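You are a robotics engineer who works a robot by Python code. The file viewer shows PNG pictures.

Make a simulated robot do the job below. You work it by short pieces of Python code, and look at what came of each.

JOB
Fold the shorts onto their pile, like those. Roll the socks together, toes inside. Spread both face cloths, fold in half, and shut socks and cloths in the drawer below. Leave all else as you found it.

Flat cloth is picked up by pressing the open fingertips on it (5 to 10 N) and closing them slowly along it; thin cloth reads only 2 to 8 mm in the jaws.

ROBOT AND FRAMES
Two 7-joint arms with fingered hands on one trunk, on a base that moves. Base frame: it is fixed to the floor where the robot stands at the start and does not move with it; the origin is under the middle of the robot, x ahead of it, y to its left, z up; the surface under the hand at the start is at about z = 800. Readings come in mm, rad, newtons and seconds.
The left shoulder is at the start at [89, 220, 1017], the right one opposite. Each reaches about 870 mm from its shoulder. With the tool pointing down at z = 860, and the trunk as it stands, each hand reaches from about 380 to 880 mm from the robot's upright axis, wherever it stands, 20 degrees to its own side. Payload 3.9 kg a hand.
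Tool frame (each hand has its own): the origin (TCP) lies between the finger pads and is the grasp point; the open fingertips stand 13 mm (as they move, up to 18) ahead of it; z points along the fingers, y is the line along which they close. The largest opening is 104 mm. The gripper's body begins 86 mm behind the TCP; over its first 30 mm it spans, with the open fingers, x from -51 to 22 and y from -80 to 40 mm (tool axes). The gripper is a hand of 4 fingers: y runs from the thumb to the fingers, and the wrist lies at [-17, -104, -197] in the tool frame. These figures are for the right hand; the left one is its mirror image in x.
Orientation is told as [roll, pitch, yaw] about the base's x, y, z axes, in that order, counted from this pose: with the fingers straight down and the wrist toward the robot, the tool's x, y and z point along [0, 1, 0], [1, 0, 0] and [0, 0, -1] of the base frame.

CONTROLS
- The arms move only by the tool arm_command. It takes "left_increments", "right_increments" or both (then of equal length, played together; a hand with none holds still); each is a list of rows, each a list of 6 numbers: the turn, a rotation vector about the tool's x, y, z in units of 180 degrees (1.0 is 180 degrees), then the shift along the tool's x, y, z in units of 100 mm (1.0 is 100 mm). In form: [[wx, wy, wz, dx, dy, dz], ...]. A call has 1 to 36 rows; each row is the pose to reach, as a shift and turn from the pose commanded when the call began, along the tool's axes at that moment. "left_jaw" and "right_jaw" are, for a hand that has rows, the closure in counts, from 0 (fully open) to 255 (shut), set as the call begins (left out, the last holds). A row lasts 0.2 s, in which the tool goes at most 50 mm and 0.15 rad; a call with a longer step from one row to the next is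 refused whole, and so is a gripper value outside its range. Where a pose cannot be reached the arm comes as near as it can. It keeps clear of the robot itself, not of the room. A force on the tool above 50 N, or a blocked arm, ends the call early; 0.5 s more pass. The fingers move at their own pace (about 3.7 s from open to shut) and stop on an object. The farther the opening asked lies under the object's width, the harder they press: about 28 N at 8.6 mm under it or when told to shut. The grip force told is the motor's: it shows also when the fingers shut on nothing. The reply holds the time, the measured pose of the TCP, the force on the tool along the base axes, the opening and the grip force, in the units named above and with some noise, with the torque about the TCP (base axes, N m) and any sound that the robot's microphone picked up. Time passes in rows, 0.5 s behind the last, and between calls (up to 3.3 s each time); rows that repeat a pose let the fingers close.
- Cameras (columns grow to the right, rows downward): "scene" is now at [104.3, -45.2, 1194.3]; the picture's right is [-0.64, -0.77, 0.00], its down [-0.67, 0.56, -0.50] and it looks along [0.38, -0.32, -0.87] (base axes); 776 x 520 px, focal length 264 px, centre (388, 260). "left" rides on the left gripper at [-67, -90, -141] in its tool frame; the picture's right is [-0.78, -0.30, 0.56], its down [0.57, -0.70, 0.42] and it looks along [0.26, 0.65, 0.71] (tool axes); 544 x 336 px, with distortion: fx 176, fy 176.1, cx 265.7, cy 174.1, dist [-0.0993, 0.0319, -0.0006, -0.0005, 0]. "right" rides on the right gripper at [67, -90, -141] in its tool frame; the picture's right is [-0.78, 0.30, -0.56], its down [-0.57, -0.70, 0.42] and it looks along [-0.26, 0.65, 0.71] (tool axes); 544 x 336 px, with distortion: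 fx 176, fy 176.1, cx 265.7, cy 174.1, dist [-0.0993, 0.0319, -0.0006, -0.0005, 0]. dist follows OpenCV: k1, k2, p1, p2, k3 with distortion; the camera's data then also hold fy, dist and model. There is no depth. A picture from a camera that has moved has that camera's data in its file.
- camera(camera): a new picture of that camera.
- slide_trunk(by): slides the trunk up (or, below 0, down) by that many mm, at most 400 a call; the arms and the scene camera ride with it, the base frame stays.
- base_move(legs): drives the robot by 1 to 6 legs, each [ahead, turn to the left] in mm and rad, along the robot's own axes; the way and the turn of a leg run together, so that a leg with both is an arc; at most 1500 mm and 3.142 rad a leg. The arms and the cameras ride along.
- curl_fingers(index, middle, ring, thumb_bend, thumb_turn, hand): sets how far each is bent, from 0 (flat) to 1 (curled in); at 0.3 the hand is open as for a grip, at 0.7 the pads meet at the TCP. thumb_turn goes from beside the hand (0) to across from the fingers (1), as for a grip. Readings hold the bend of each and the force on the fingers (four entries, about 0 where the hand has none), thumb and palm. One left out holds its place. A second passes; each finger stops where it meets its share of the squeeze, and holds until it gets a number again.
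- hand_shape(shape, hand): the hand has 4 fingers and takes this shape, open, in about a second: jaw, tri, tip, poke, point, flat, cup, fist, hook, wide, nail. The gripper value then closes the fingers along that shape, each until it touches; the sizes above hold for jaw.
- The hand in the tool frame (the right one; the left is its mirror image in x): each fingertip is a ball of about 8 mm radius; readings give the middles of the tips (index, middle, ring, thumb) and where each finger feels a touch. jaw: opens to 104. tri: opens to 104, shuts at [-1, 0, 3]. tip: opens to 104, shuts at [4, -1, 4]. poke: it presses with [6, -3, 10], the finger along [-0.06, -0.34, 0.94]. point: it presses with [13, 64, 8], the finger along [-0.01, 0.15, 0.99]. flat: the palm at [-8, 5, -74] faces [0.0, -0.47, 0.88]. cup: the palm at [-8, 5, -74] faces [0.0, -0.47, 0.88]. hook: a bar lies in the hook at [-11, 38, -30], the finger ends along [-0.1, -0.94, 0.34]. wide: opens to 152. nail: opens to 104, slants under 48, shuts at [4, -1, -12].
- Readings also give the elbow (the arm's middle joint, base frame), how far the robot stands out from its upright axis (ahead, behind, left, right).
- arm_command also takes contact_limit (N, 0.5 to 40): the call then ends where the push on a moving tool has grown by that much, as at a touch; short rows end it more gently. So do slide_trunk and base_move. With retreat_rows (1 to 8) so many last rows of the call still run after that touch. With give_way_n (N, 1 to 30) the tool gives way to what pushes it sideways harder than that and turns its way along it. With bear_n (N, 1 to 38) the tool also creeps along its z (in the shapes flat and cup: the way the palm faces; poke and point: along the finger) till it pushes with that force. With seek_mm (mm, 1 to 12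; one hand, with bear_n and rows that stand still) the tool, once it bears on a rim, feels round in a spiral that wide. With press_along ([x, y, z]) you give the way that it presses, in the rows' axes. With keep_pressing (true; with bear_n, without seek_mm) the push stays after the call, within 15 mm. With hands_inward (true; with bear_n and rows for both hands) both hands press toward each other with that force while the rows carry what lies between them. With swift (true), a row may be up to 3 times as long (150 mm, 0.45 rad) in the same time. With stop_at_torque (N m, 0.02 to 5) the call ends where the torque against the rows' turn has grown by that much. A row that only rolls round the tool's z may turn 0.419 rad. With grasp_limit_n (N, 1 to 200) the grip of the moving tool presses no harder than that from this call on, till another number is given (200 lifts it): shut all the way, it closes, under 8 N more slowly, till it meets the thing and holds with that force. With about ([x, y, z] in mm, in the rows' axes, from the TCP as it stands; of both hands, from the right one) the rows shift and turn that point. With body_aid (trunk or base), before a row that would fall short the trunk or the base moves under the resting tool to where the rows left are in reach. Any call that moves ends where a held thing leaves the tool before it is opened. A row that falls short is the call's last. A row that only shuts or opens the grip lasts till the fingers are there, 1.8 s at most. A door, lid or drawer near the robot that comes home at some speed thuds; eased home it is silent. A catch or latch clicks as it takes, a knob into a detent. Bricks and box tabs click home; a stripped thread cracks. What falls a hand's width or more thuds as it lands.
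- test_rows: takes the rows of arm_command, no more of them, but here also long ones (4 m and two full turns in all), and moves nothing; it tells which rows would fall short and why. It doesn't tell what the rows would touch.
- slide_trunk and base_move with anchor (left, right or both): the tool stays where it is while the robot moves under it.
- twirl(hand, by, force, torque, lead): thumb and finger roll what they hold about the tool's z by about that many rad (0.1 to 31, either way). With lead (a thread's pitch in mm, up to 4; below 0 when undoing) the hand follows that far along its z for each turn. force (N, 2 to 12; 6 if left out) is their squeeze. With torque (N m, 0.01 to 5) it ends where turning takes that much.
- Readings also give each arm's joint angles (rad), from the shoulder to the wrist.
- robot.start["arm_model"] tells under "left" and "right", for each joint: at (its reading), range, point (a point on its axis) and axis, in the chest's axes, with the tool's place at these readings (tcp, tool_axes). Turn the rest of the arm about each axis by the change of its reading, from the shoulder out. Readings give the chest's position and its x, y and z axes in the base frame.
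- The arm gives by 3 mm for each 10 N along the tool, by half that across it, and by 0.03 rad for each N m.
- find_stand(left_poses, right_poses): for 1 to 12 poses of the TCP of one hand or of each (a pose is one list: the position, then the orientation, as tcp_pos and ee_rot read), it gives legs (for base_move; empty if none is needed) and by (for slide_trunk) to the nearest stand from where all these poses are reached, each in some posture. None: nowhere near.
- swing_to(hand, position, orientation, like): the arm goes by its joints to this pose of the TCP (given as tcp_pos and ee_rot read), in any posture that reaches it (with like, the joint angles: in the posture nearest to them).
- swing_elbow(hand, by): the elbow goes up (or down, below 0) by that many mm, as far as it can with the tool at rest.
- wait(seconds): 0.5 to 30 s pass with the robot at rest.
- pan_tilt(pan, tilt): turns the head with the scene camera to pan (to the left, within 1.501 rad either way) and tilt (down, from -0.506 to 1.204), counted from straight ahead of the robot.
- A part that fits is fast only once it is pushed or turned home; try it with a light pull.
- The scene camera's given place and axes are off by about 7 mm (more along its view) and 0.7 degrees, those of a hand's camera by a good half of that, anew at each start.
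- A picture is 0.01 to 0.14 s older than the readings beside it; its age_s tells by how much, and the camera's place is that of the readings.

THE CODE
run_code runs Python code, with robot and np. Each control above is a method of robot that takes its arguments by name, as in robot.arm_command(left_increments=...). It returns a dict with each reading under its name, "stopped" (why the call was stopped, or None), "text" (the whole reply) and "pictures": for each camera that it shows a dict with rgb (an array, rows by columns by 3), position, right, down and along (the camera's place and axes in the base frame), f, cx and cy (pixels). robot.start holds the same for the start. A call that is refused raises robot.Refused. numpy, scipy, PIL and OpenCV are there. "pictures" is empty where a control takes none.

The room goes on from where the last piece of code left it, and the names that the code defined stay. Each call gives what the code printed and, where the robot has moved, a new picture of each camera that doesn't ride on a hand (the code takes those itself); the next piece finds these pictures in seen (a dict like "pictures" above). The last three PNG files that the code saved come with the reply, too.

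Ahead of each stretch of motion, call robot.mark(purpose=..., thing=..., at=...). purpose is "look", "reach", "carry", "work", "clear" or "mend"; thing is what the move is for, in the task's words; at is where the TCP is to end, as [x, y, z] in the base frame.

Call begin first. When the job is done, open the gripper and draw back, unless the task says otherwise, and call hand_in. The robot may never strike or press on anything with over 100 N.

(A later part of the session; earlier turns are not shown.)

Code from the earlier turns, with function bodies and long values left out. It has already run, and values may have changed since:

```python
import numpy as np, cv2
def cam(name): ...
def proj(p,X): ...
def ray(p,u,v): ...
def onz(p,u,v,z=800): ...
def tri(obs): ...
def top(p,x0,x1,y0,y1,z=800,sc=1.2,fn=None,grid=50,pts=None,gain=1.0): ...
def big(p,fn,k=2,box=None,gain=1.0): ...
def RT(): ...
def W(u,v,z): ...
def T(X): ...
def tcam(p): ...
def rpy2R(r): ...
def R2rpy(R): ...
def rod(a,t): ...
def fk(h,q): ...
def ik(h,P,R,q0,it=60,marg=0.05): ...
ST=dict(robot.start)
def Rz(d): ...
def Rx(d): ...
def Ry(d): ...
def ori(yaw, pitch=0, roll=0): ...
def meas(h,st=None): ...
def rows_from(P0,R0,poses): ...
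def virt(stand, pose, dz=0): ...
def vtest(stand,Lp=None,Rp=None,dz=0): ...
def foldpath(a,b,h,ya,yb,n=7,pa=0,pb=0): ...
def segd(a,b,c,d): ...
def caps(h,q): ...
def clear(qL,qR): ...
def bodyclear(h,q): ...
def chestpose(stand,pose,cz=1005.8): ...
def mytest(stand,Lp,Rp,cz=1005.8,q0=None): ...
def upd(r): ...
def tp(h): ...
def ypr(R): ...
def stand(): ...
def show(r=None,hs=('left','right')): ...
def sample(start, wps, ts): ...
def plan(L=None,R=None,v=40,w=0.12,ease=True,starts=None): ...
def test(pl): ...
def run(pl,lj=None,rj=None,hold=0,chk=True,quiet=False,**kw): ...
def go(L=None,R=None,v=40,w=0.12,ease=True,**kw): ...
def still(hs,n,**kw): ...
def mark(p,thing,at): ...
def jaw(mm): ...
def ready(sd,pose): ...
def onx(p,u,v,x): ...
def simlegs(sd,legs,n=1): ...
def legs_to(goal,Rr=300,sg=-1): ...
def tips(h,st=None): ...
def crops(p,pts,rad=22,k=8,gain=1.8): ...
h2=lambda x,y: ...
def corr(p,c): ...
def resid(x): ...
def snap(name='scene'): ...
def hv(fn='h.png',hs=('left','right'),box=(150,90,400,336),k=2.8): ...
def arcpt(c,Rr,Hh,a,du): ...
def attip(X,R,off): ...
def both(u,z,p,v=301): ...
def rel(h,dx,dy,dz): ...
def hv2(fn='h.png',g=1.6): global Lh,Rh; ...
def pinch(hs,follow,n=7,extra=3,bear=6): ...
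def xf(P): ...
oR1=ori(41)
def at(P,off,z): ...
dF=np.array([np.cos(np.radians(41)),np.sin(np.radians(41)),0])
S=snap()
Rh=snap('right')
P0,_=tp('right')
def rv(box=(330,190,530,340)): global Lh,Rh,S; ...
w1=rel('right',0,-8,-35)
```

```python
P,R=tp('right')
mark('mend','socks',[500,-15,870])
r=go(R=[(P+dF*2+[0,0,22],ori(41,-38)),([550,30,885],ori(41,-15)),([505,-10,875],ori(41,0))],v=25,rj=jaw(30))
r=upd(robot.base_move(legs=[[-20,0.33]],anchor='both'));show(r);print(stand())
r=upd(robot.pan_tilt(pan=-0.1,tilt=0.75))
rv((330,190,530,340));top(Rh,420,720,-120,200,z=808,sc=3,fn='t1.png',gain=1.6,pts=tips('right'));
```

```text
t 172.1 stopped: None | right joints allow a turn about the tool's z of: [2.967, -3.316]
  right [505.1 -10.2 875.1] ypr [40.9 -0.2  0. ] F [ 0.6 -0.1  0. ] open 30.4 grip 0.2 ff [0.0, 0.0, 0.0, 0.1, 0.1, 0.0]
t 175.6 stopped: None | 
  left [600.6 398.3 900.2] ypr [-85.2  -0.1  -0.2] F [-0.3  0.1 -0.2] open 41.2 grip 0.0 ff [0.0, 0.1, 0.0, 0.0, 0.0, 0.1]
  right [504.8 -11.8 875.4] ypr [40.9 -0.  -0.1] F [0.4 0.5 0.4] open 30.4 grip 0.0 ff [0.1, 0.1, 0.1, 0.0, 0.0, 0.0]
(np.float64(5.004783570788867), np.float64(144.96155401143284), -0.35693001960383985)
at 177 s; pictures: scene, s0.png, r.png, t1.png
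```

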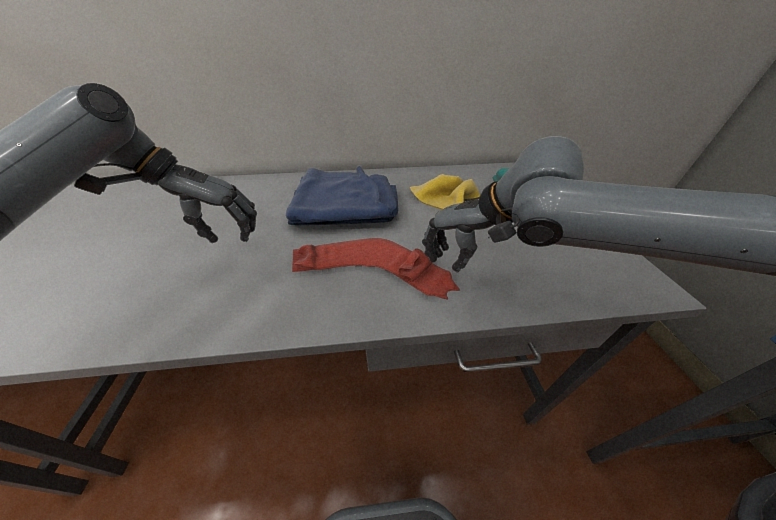

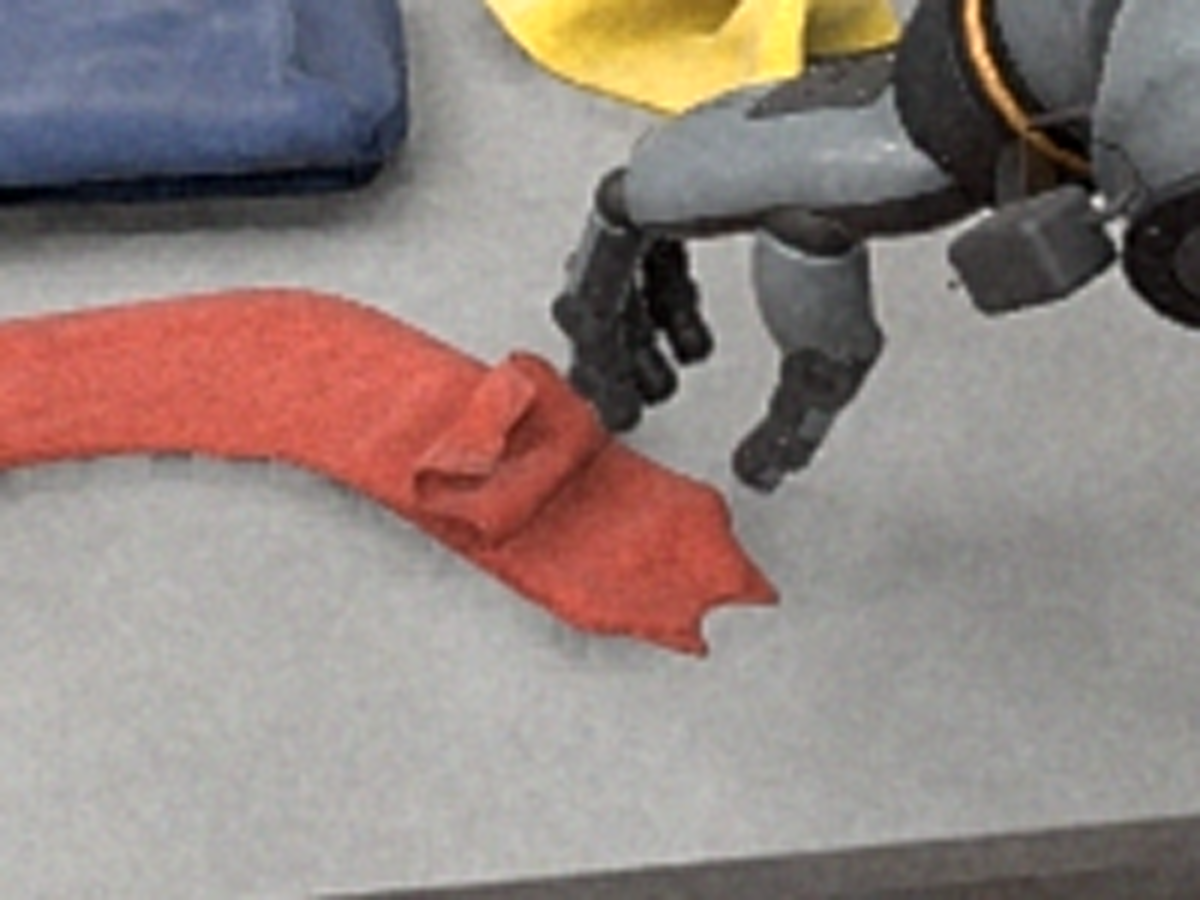

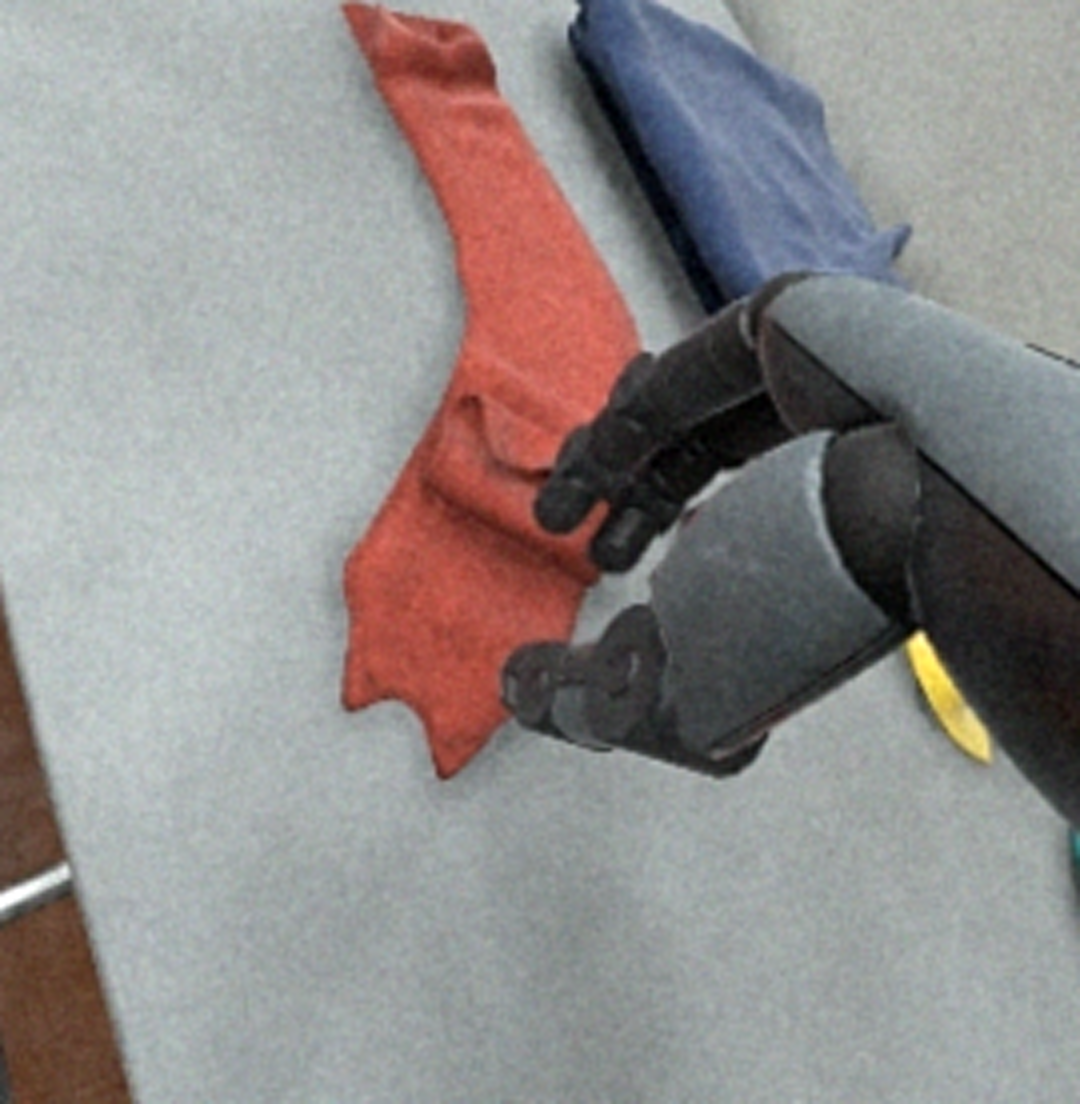

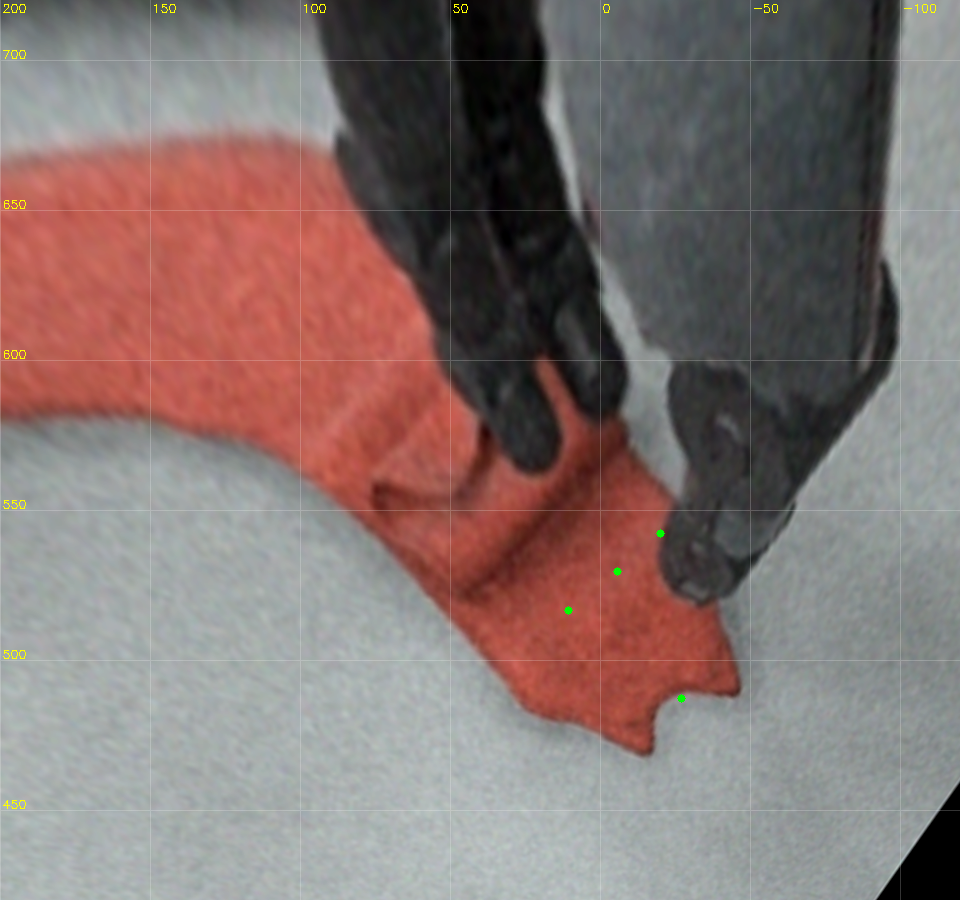

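```python
O=np.array([487,-24,0.])
def sp(s_,z,l=0): return O+dF*s_+np.array([-dF[1],dF[0],0])*l+[0,0,z]
mark('work','socks',sp(112,840))
r=go(R=[(sp(21,835),oR1),(sp(22,816),oR1)],v=18,rj=jaw(26),quiet=True)
r=still(('right',),3,bear_n=6)
r=pinch(('right',),12,n=5,bear=6)
print(ST['right_fingertips'])
r=go(R=[(sp(42,838),ori(41,-8)),(sp(66,852),ori(41,-20))],v=12)
rv()
```

```text
t 179.2 stopped: None | right joints allow a turn about the tool's z of: [2.269, -3.491]
  right [503.6  -9.1 812.4] ypr [41.   0.3 -0.1] F [0.  0.5 5.7] open 25.2 grip 0.0 ff [0.0, 0.1, 0.1, 0.1, 0.0, 0.0]
t 181.2 stopped: None | right joints allow a turn about the tool's z of: [2.269, -3.491]
  right [512.7  -1.1 811.9] ypr [41.   0.2 -0.2] F [-0.6 -0.4  6.3] open 0.0 grip 28.4 ff [0.1, 0.1, 0.0, 0.0, 0.0, 0.0]
[[6.4, 3.8, 3.8], [-10.9, 3.8, 3.9], [-28.9, 0.4, 0.3], [-1.6, -8.8, 3.0]]
t 183.2 stopped: None | right joints allow a turn about the tool's z of: [2.967, -1.92]
  right [537.1  19.2 849.9] ypr [ 41.1 -20.4   0.2] F [ 0.3  0.  -0.7] open 0.0 grip 28.1 ff [0.0, 0.0, 0.0, 0.0, 0.1, 0.0]
at 183 s; pictures: scene, s0.png, r.png
```

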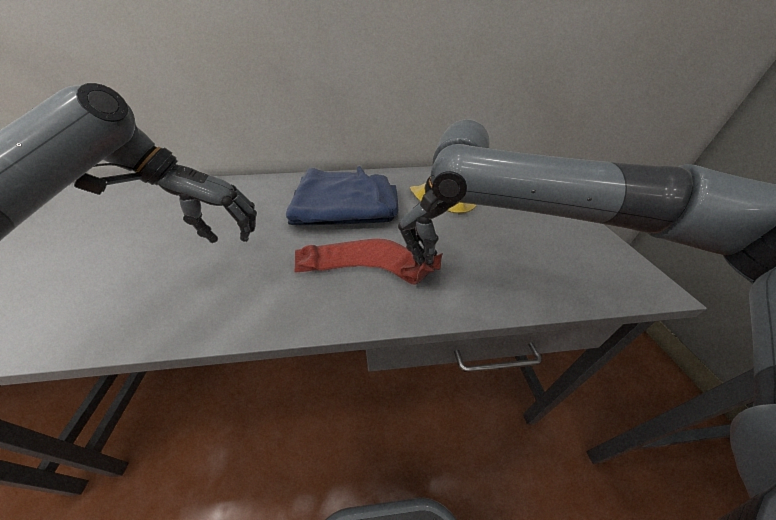

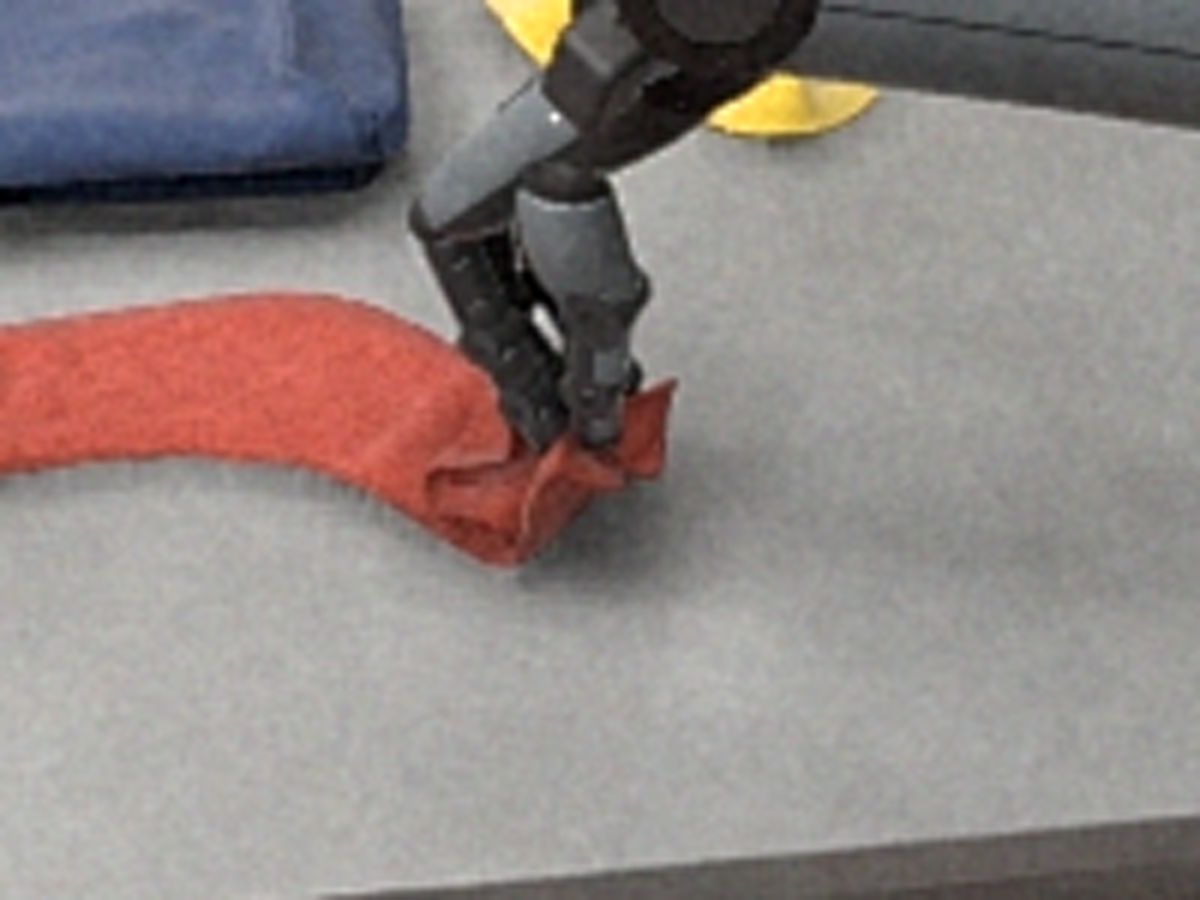

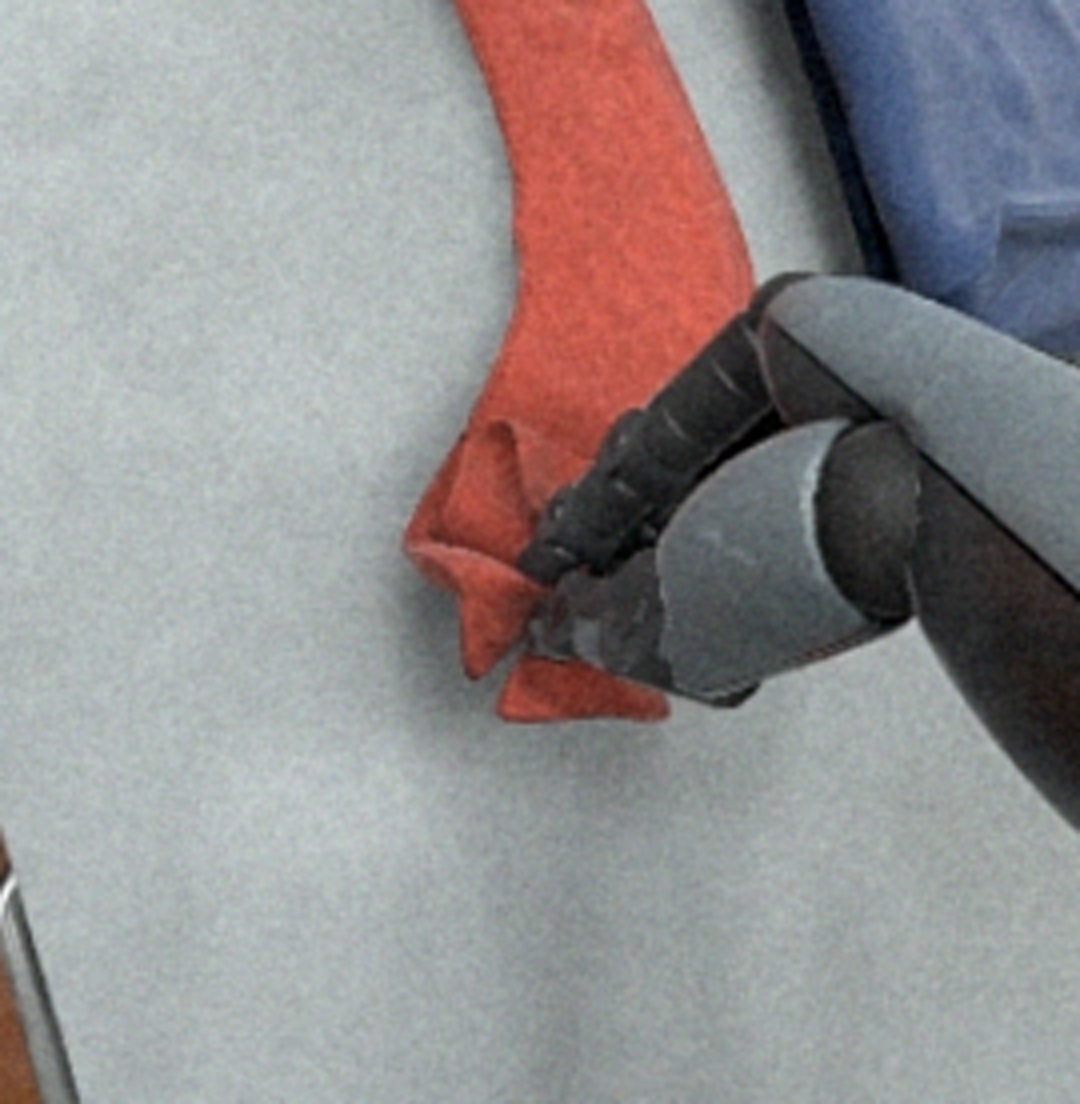

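```python
r=go(R=[(sp(98,854),ori(41,-32)),(sp(128,843),ori(41,-42))],v=12)
rv((310,190,510,340))
```

```text
t 185.1 stopped: None | right joints allow a turn about the tool's z of: [1.92, -0.873]
  right [582.6  60.  842.7] ypr [ 41.1 -41.7   0.2] F [ 0.2 -1.2 -1.7] open 0.0 grip 28.2 ff [0.0, 0.0, 0.0, 0.0, 0.0, 0.0]
at 185 s; pictures: scene, s0.png, r.png
```

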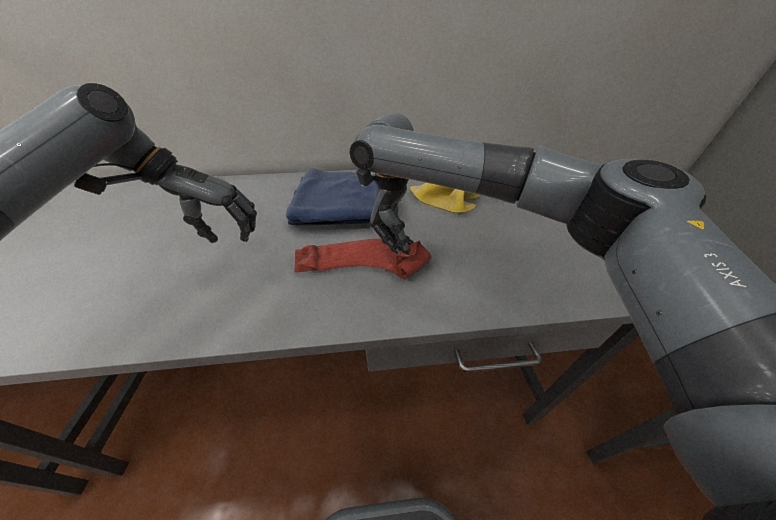

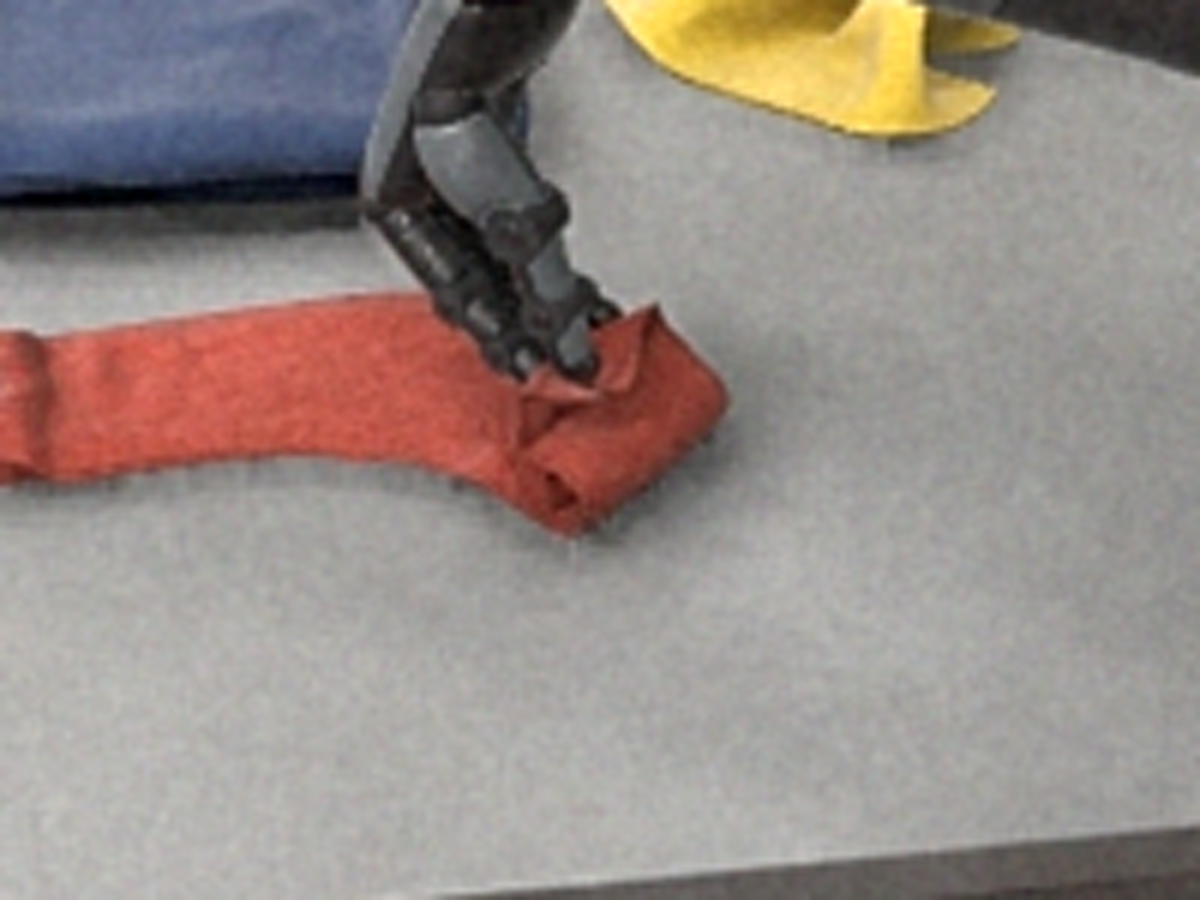

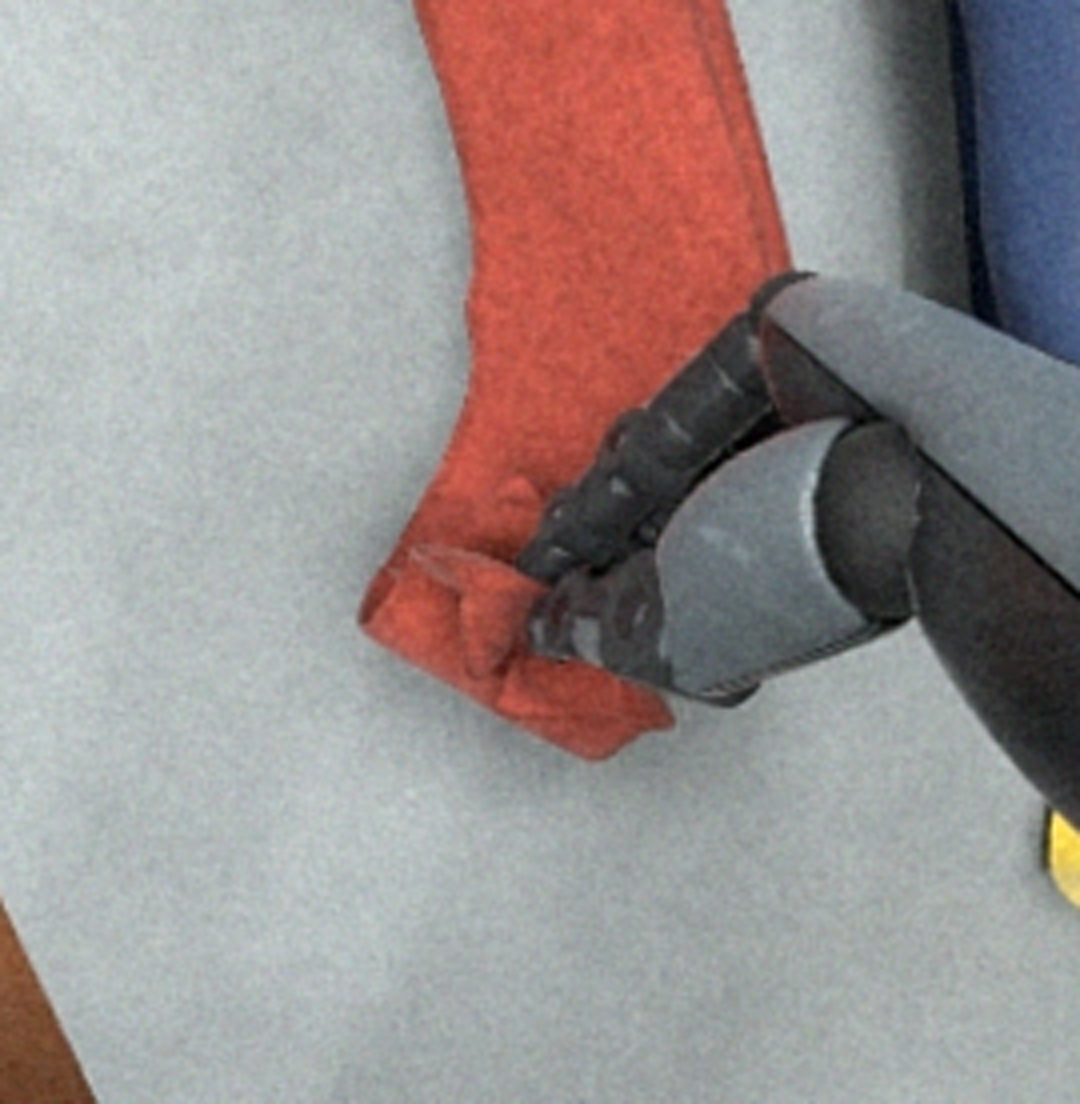

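```python
r=go(R=[(sp(132,828),ori(41,-10))],v=12,quiet=True)
r=go(R=[(sp(150,828),ori(41,5)),(sp(172,832),ori(41,12))],v=7,ease=False,rj=jaw(36))
rv((310,190,510,340))
```

```text
t 189.4 stopped: None | right joints allow a turn about the tool's z of: [2.443, -3.316]
  right [616.6  89.1 831.5] ypr [41.1 12.3  0. ] F [0.3 0.1 0.6] open 34.8 grip 0.0 ff [0.0, 0.0, 0.1, 0.0, 0.0, 0.1]
at 189 s; pictures: scene, s0.png, r.png
```

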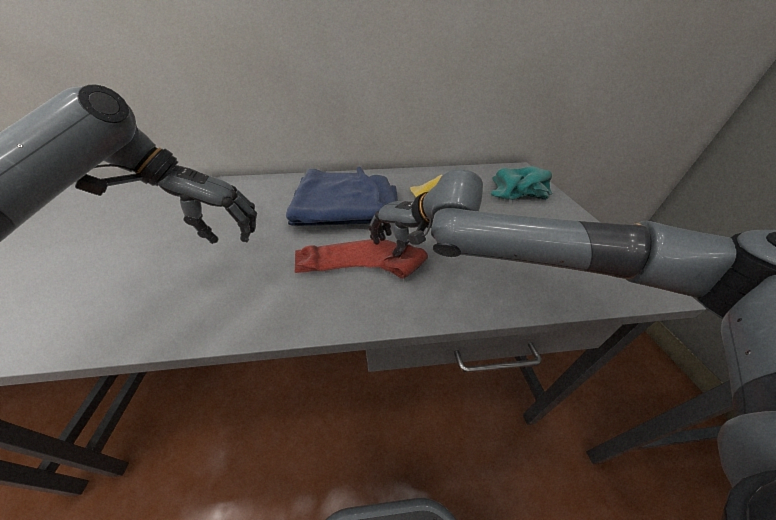

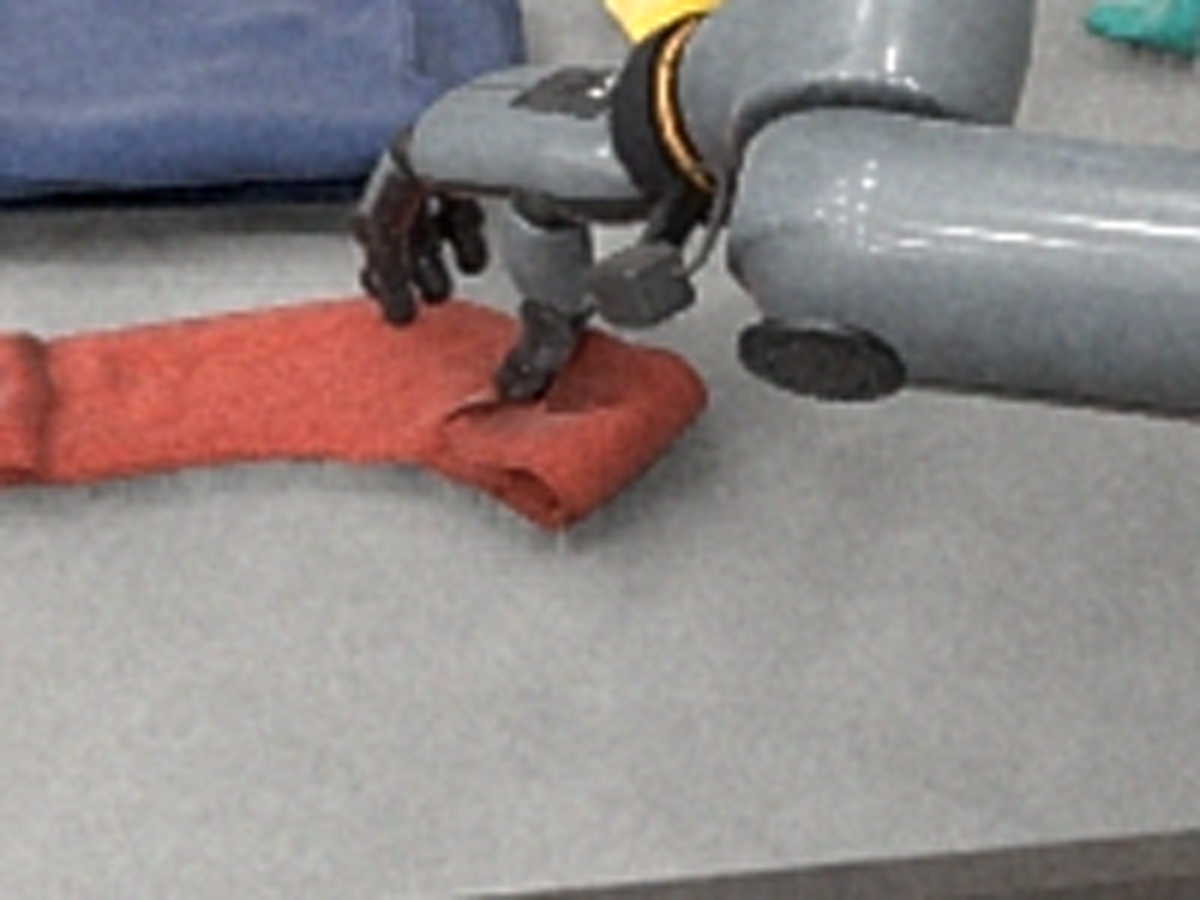

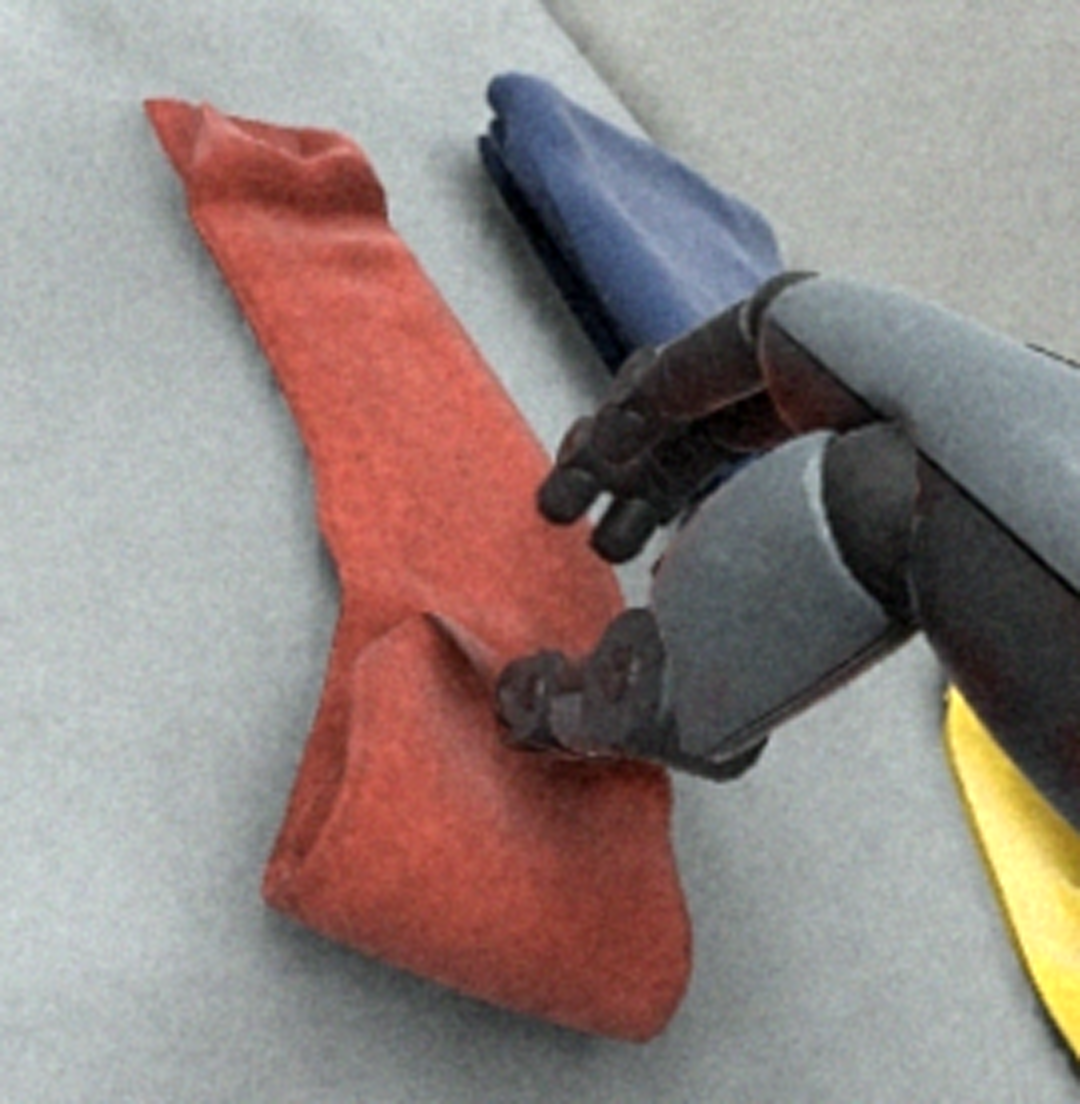

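```python
r=go(R=[(sp(176,850),ori(41,10)),(sp(150,868),ori(41,3)),(sp(120,868),ori(41,0))],v=14,rj=jaw(92))
rv((310,190,510,340));top(Rh,480,720,-60,200,z=812,sc=3.5,fn='t1.png',gain=1.6,pts=tips('right'));
```

```text
t 191.5 stopped: None | right joints allow a turn about the tool's z of: [2.618, -3.142]
  right [577.5  54.3 868.7] ypr [41.  -0.1  0.1] F [0.2 0.3 0.4] open 90.5 grip 0.1 ff [0.1, 0.0, 0.1, 0.1, 0.1, 0.0]
at 191 s; pictures: scene, s0.png, r.png, t1.png
```

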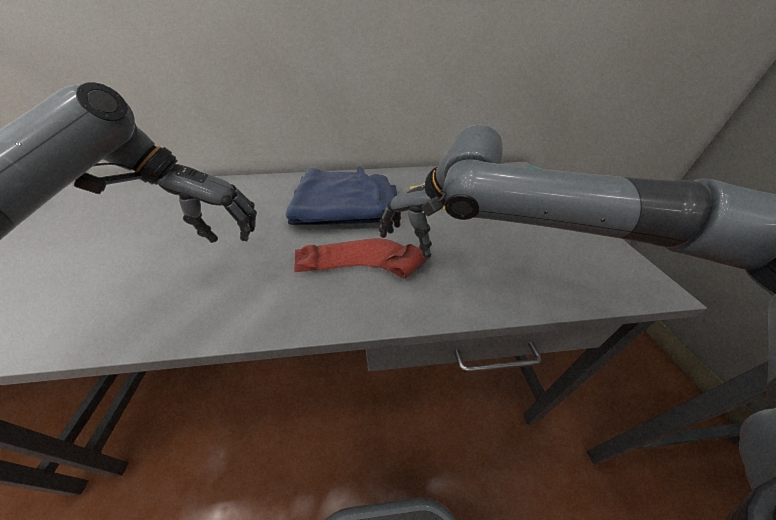

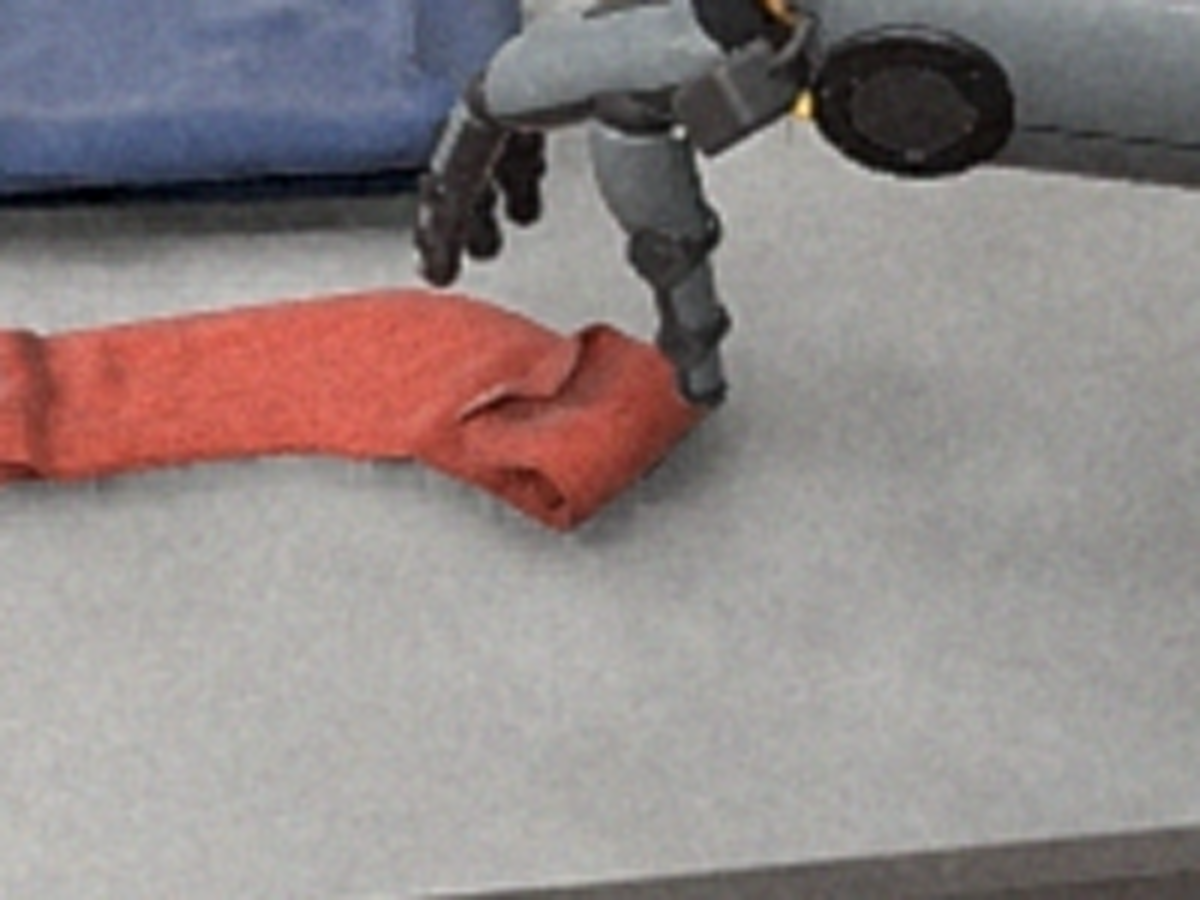

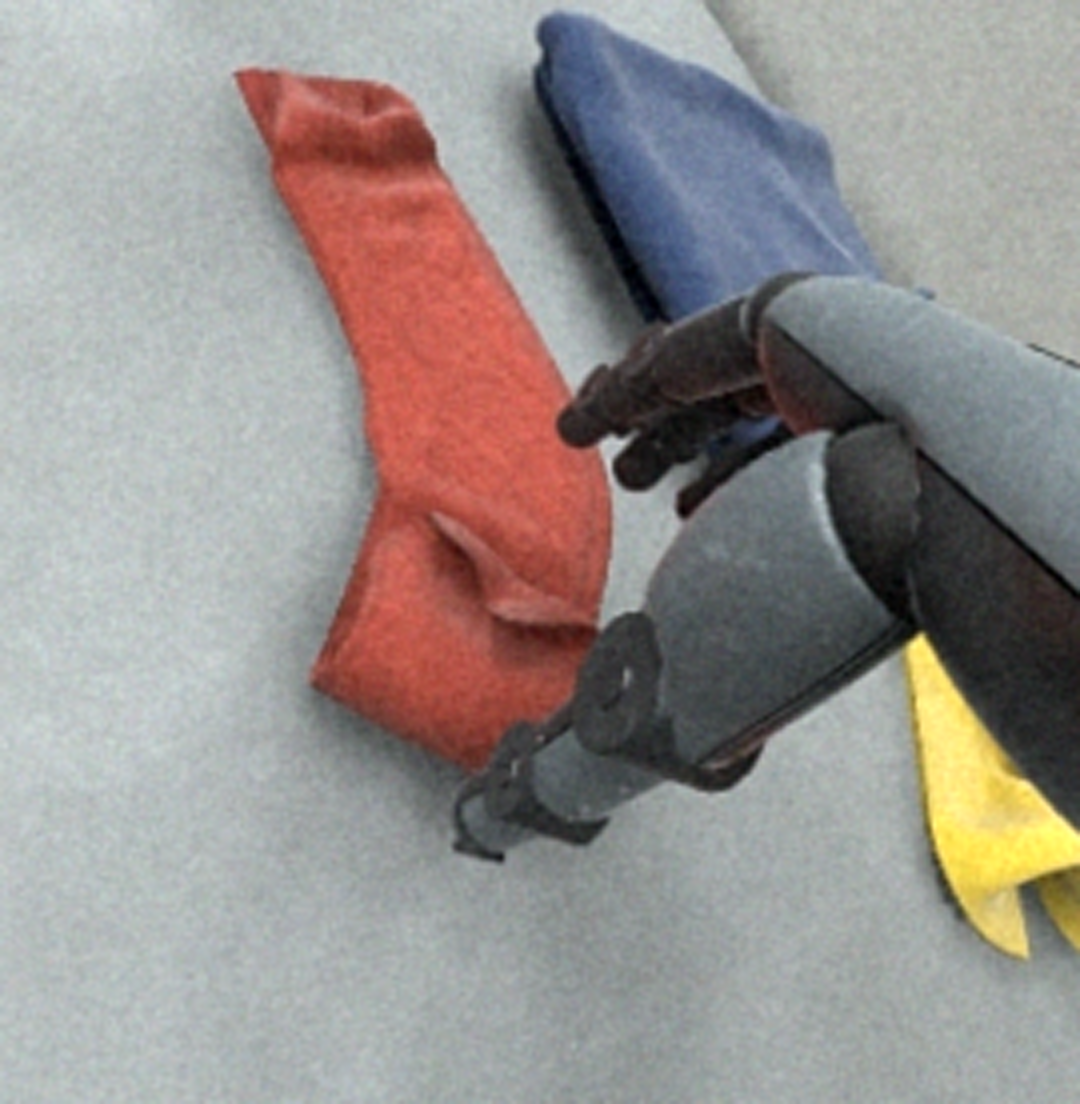

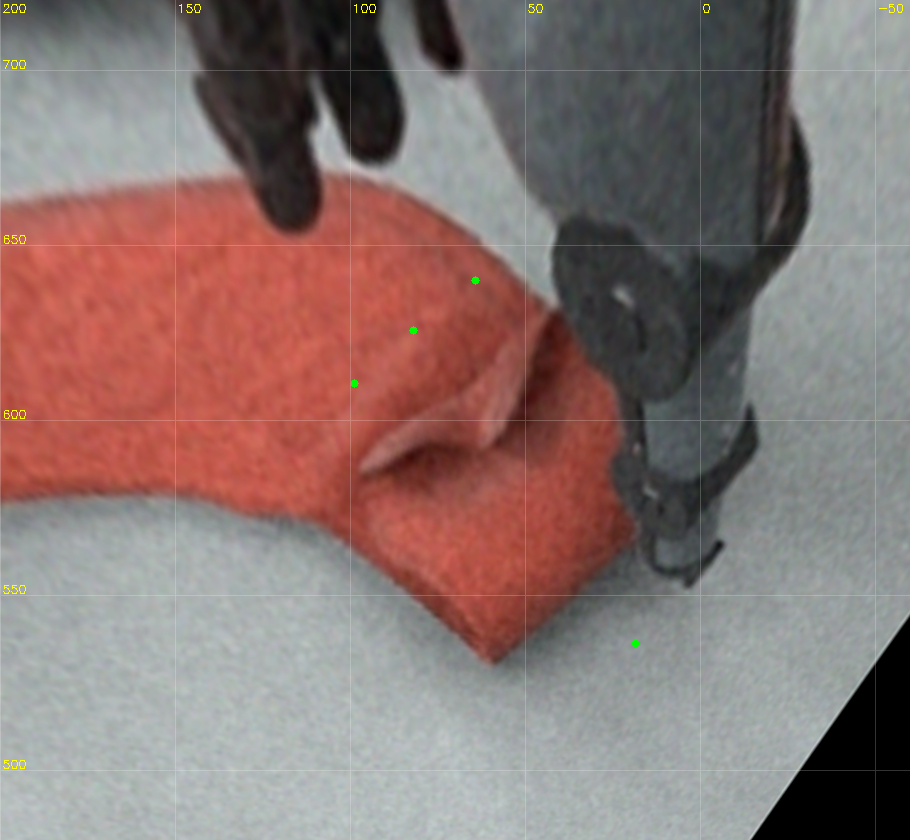

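```python
r=go(R=[(sp(118,840,3),ori(41,3)),(sp(117,817,3),ori(41,3))],v=16,rj=jaw(76),quiet=True)
r=go(R=[(sp(112,817,3),ori(41,3))],v=0.8,ease=False,rj=jaw(34),hold=1)
rv((310,190,510,340))
```

```text
t 195.3 stopped: None | right joints allow a turn about the tool's z of: [2.443, -3.316]
  right [569.2  51.2 816.9] ypr [41.   3.1  0. ] F [0.2 0.1 0.4] open 19.4 grip 0.9 ff [0.0, 0.1, 0.1, 0.0, 0.0, 0.0]
at 195 s; pictures: scene, s0.png, r.png
```

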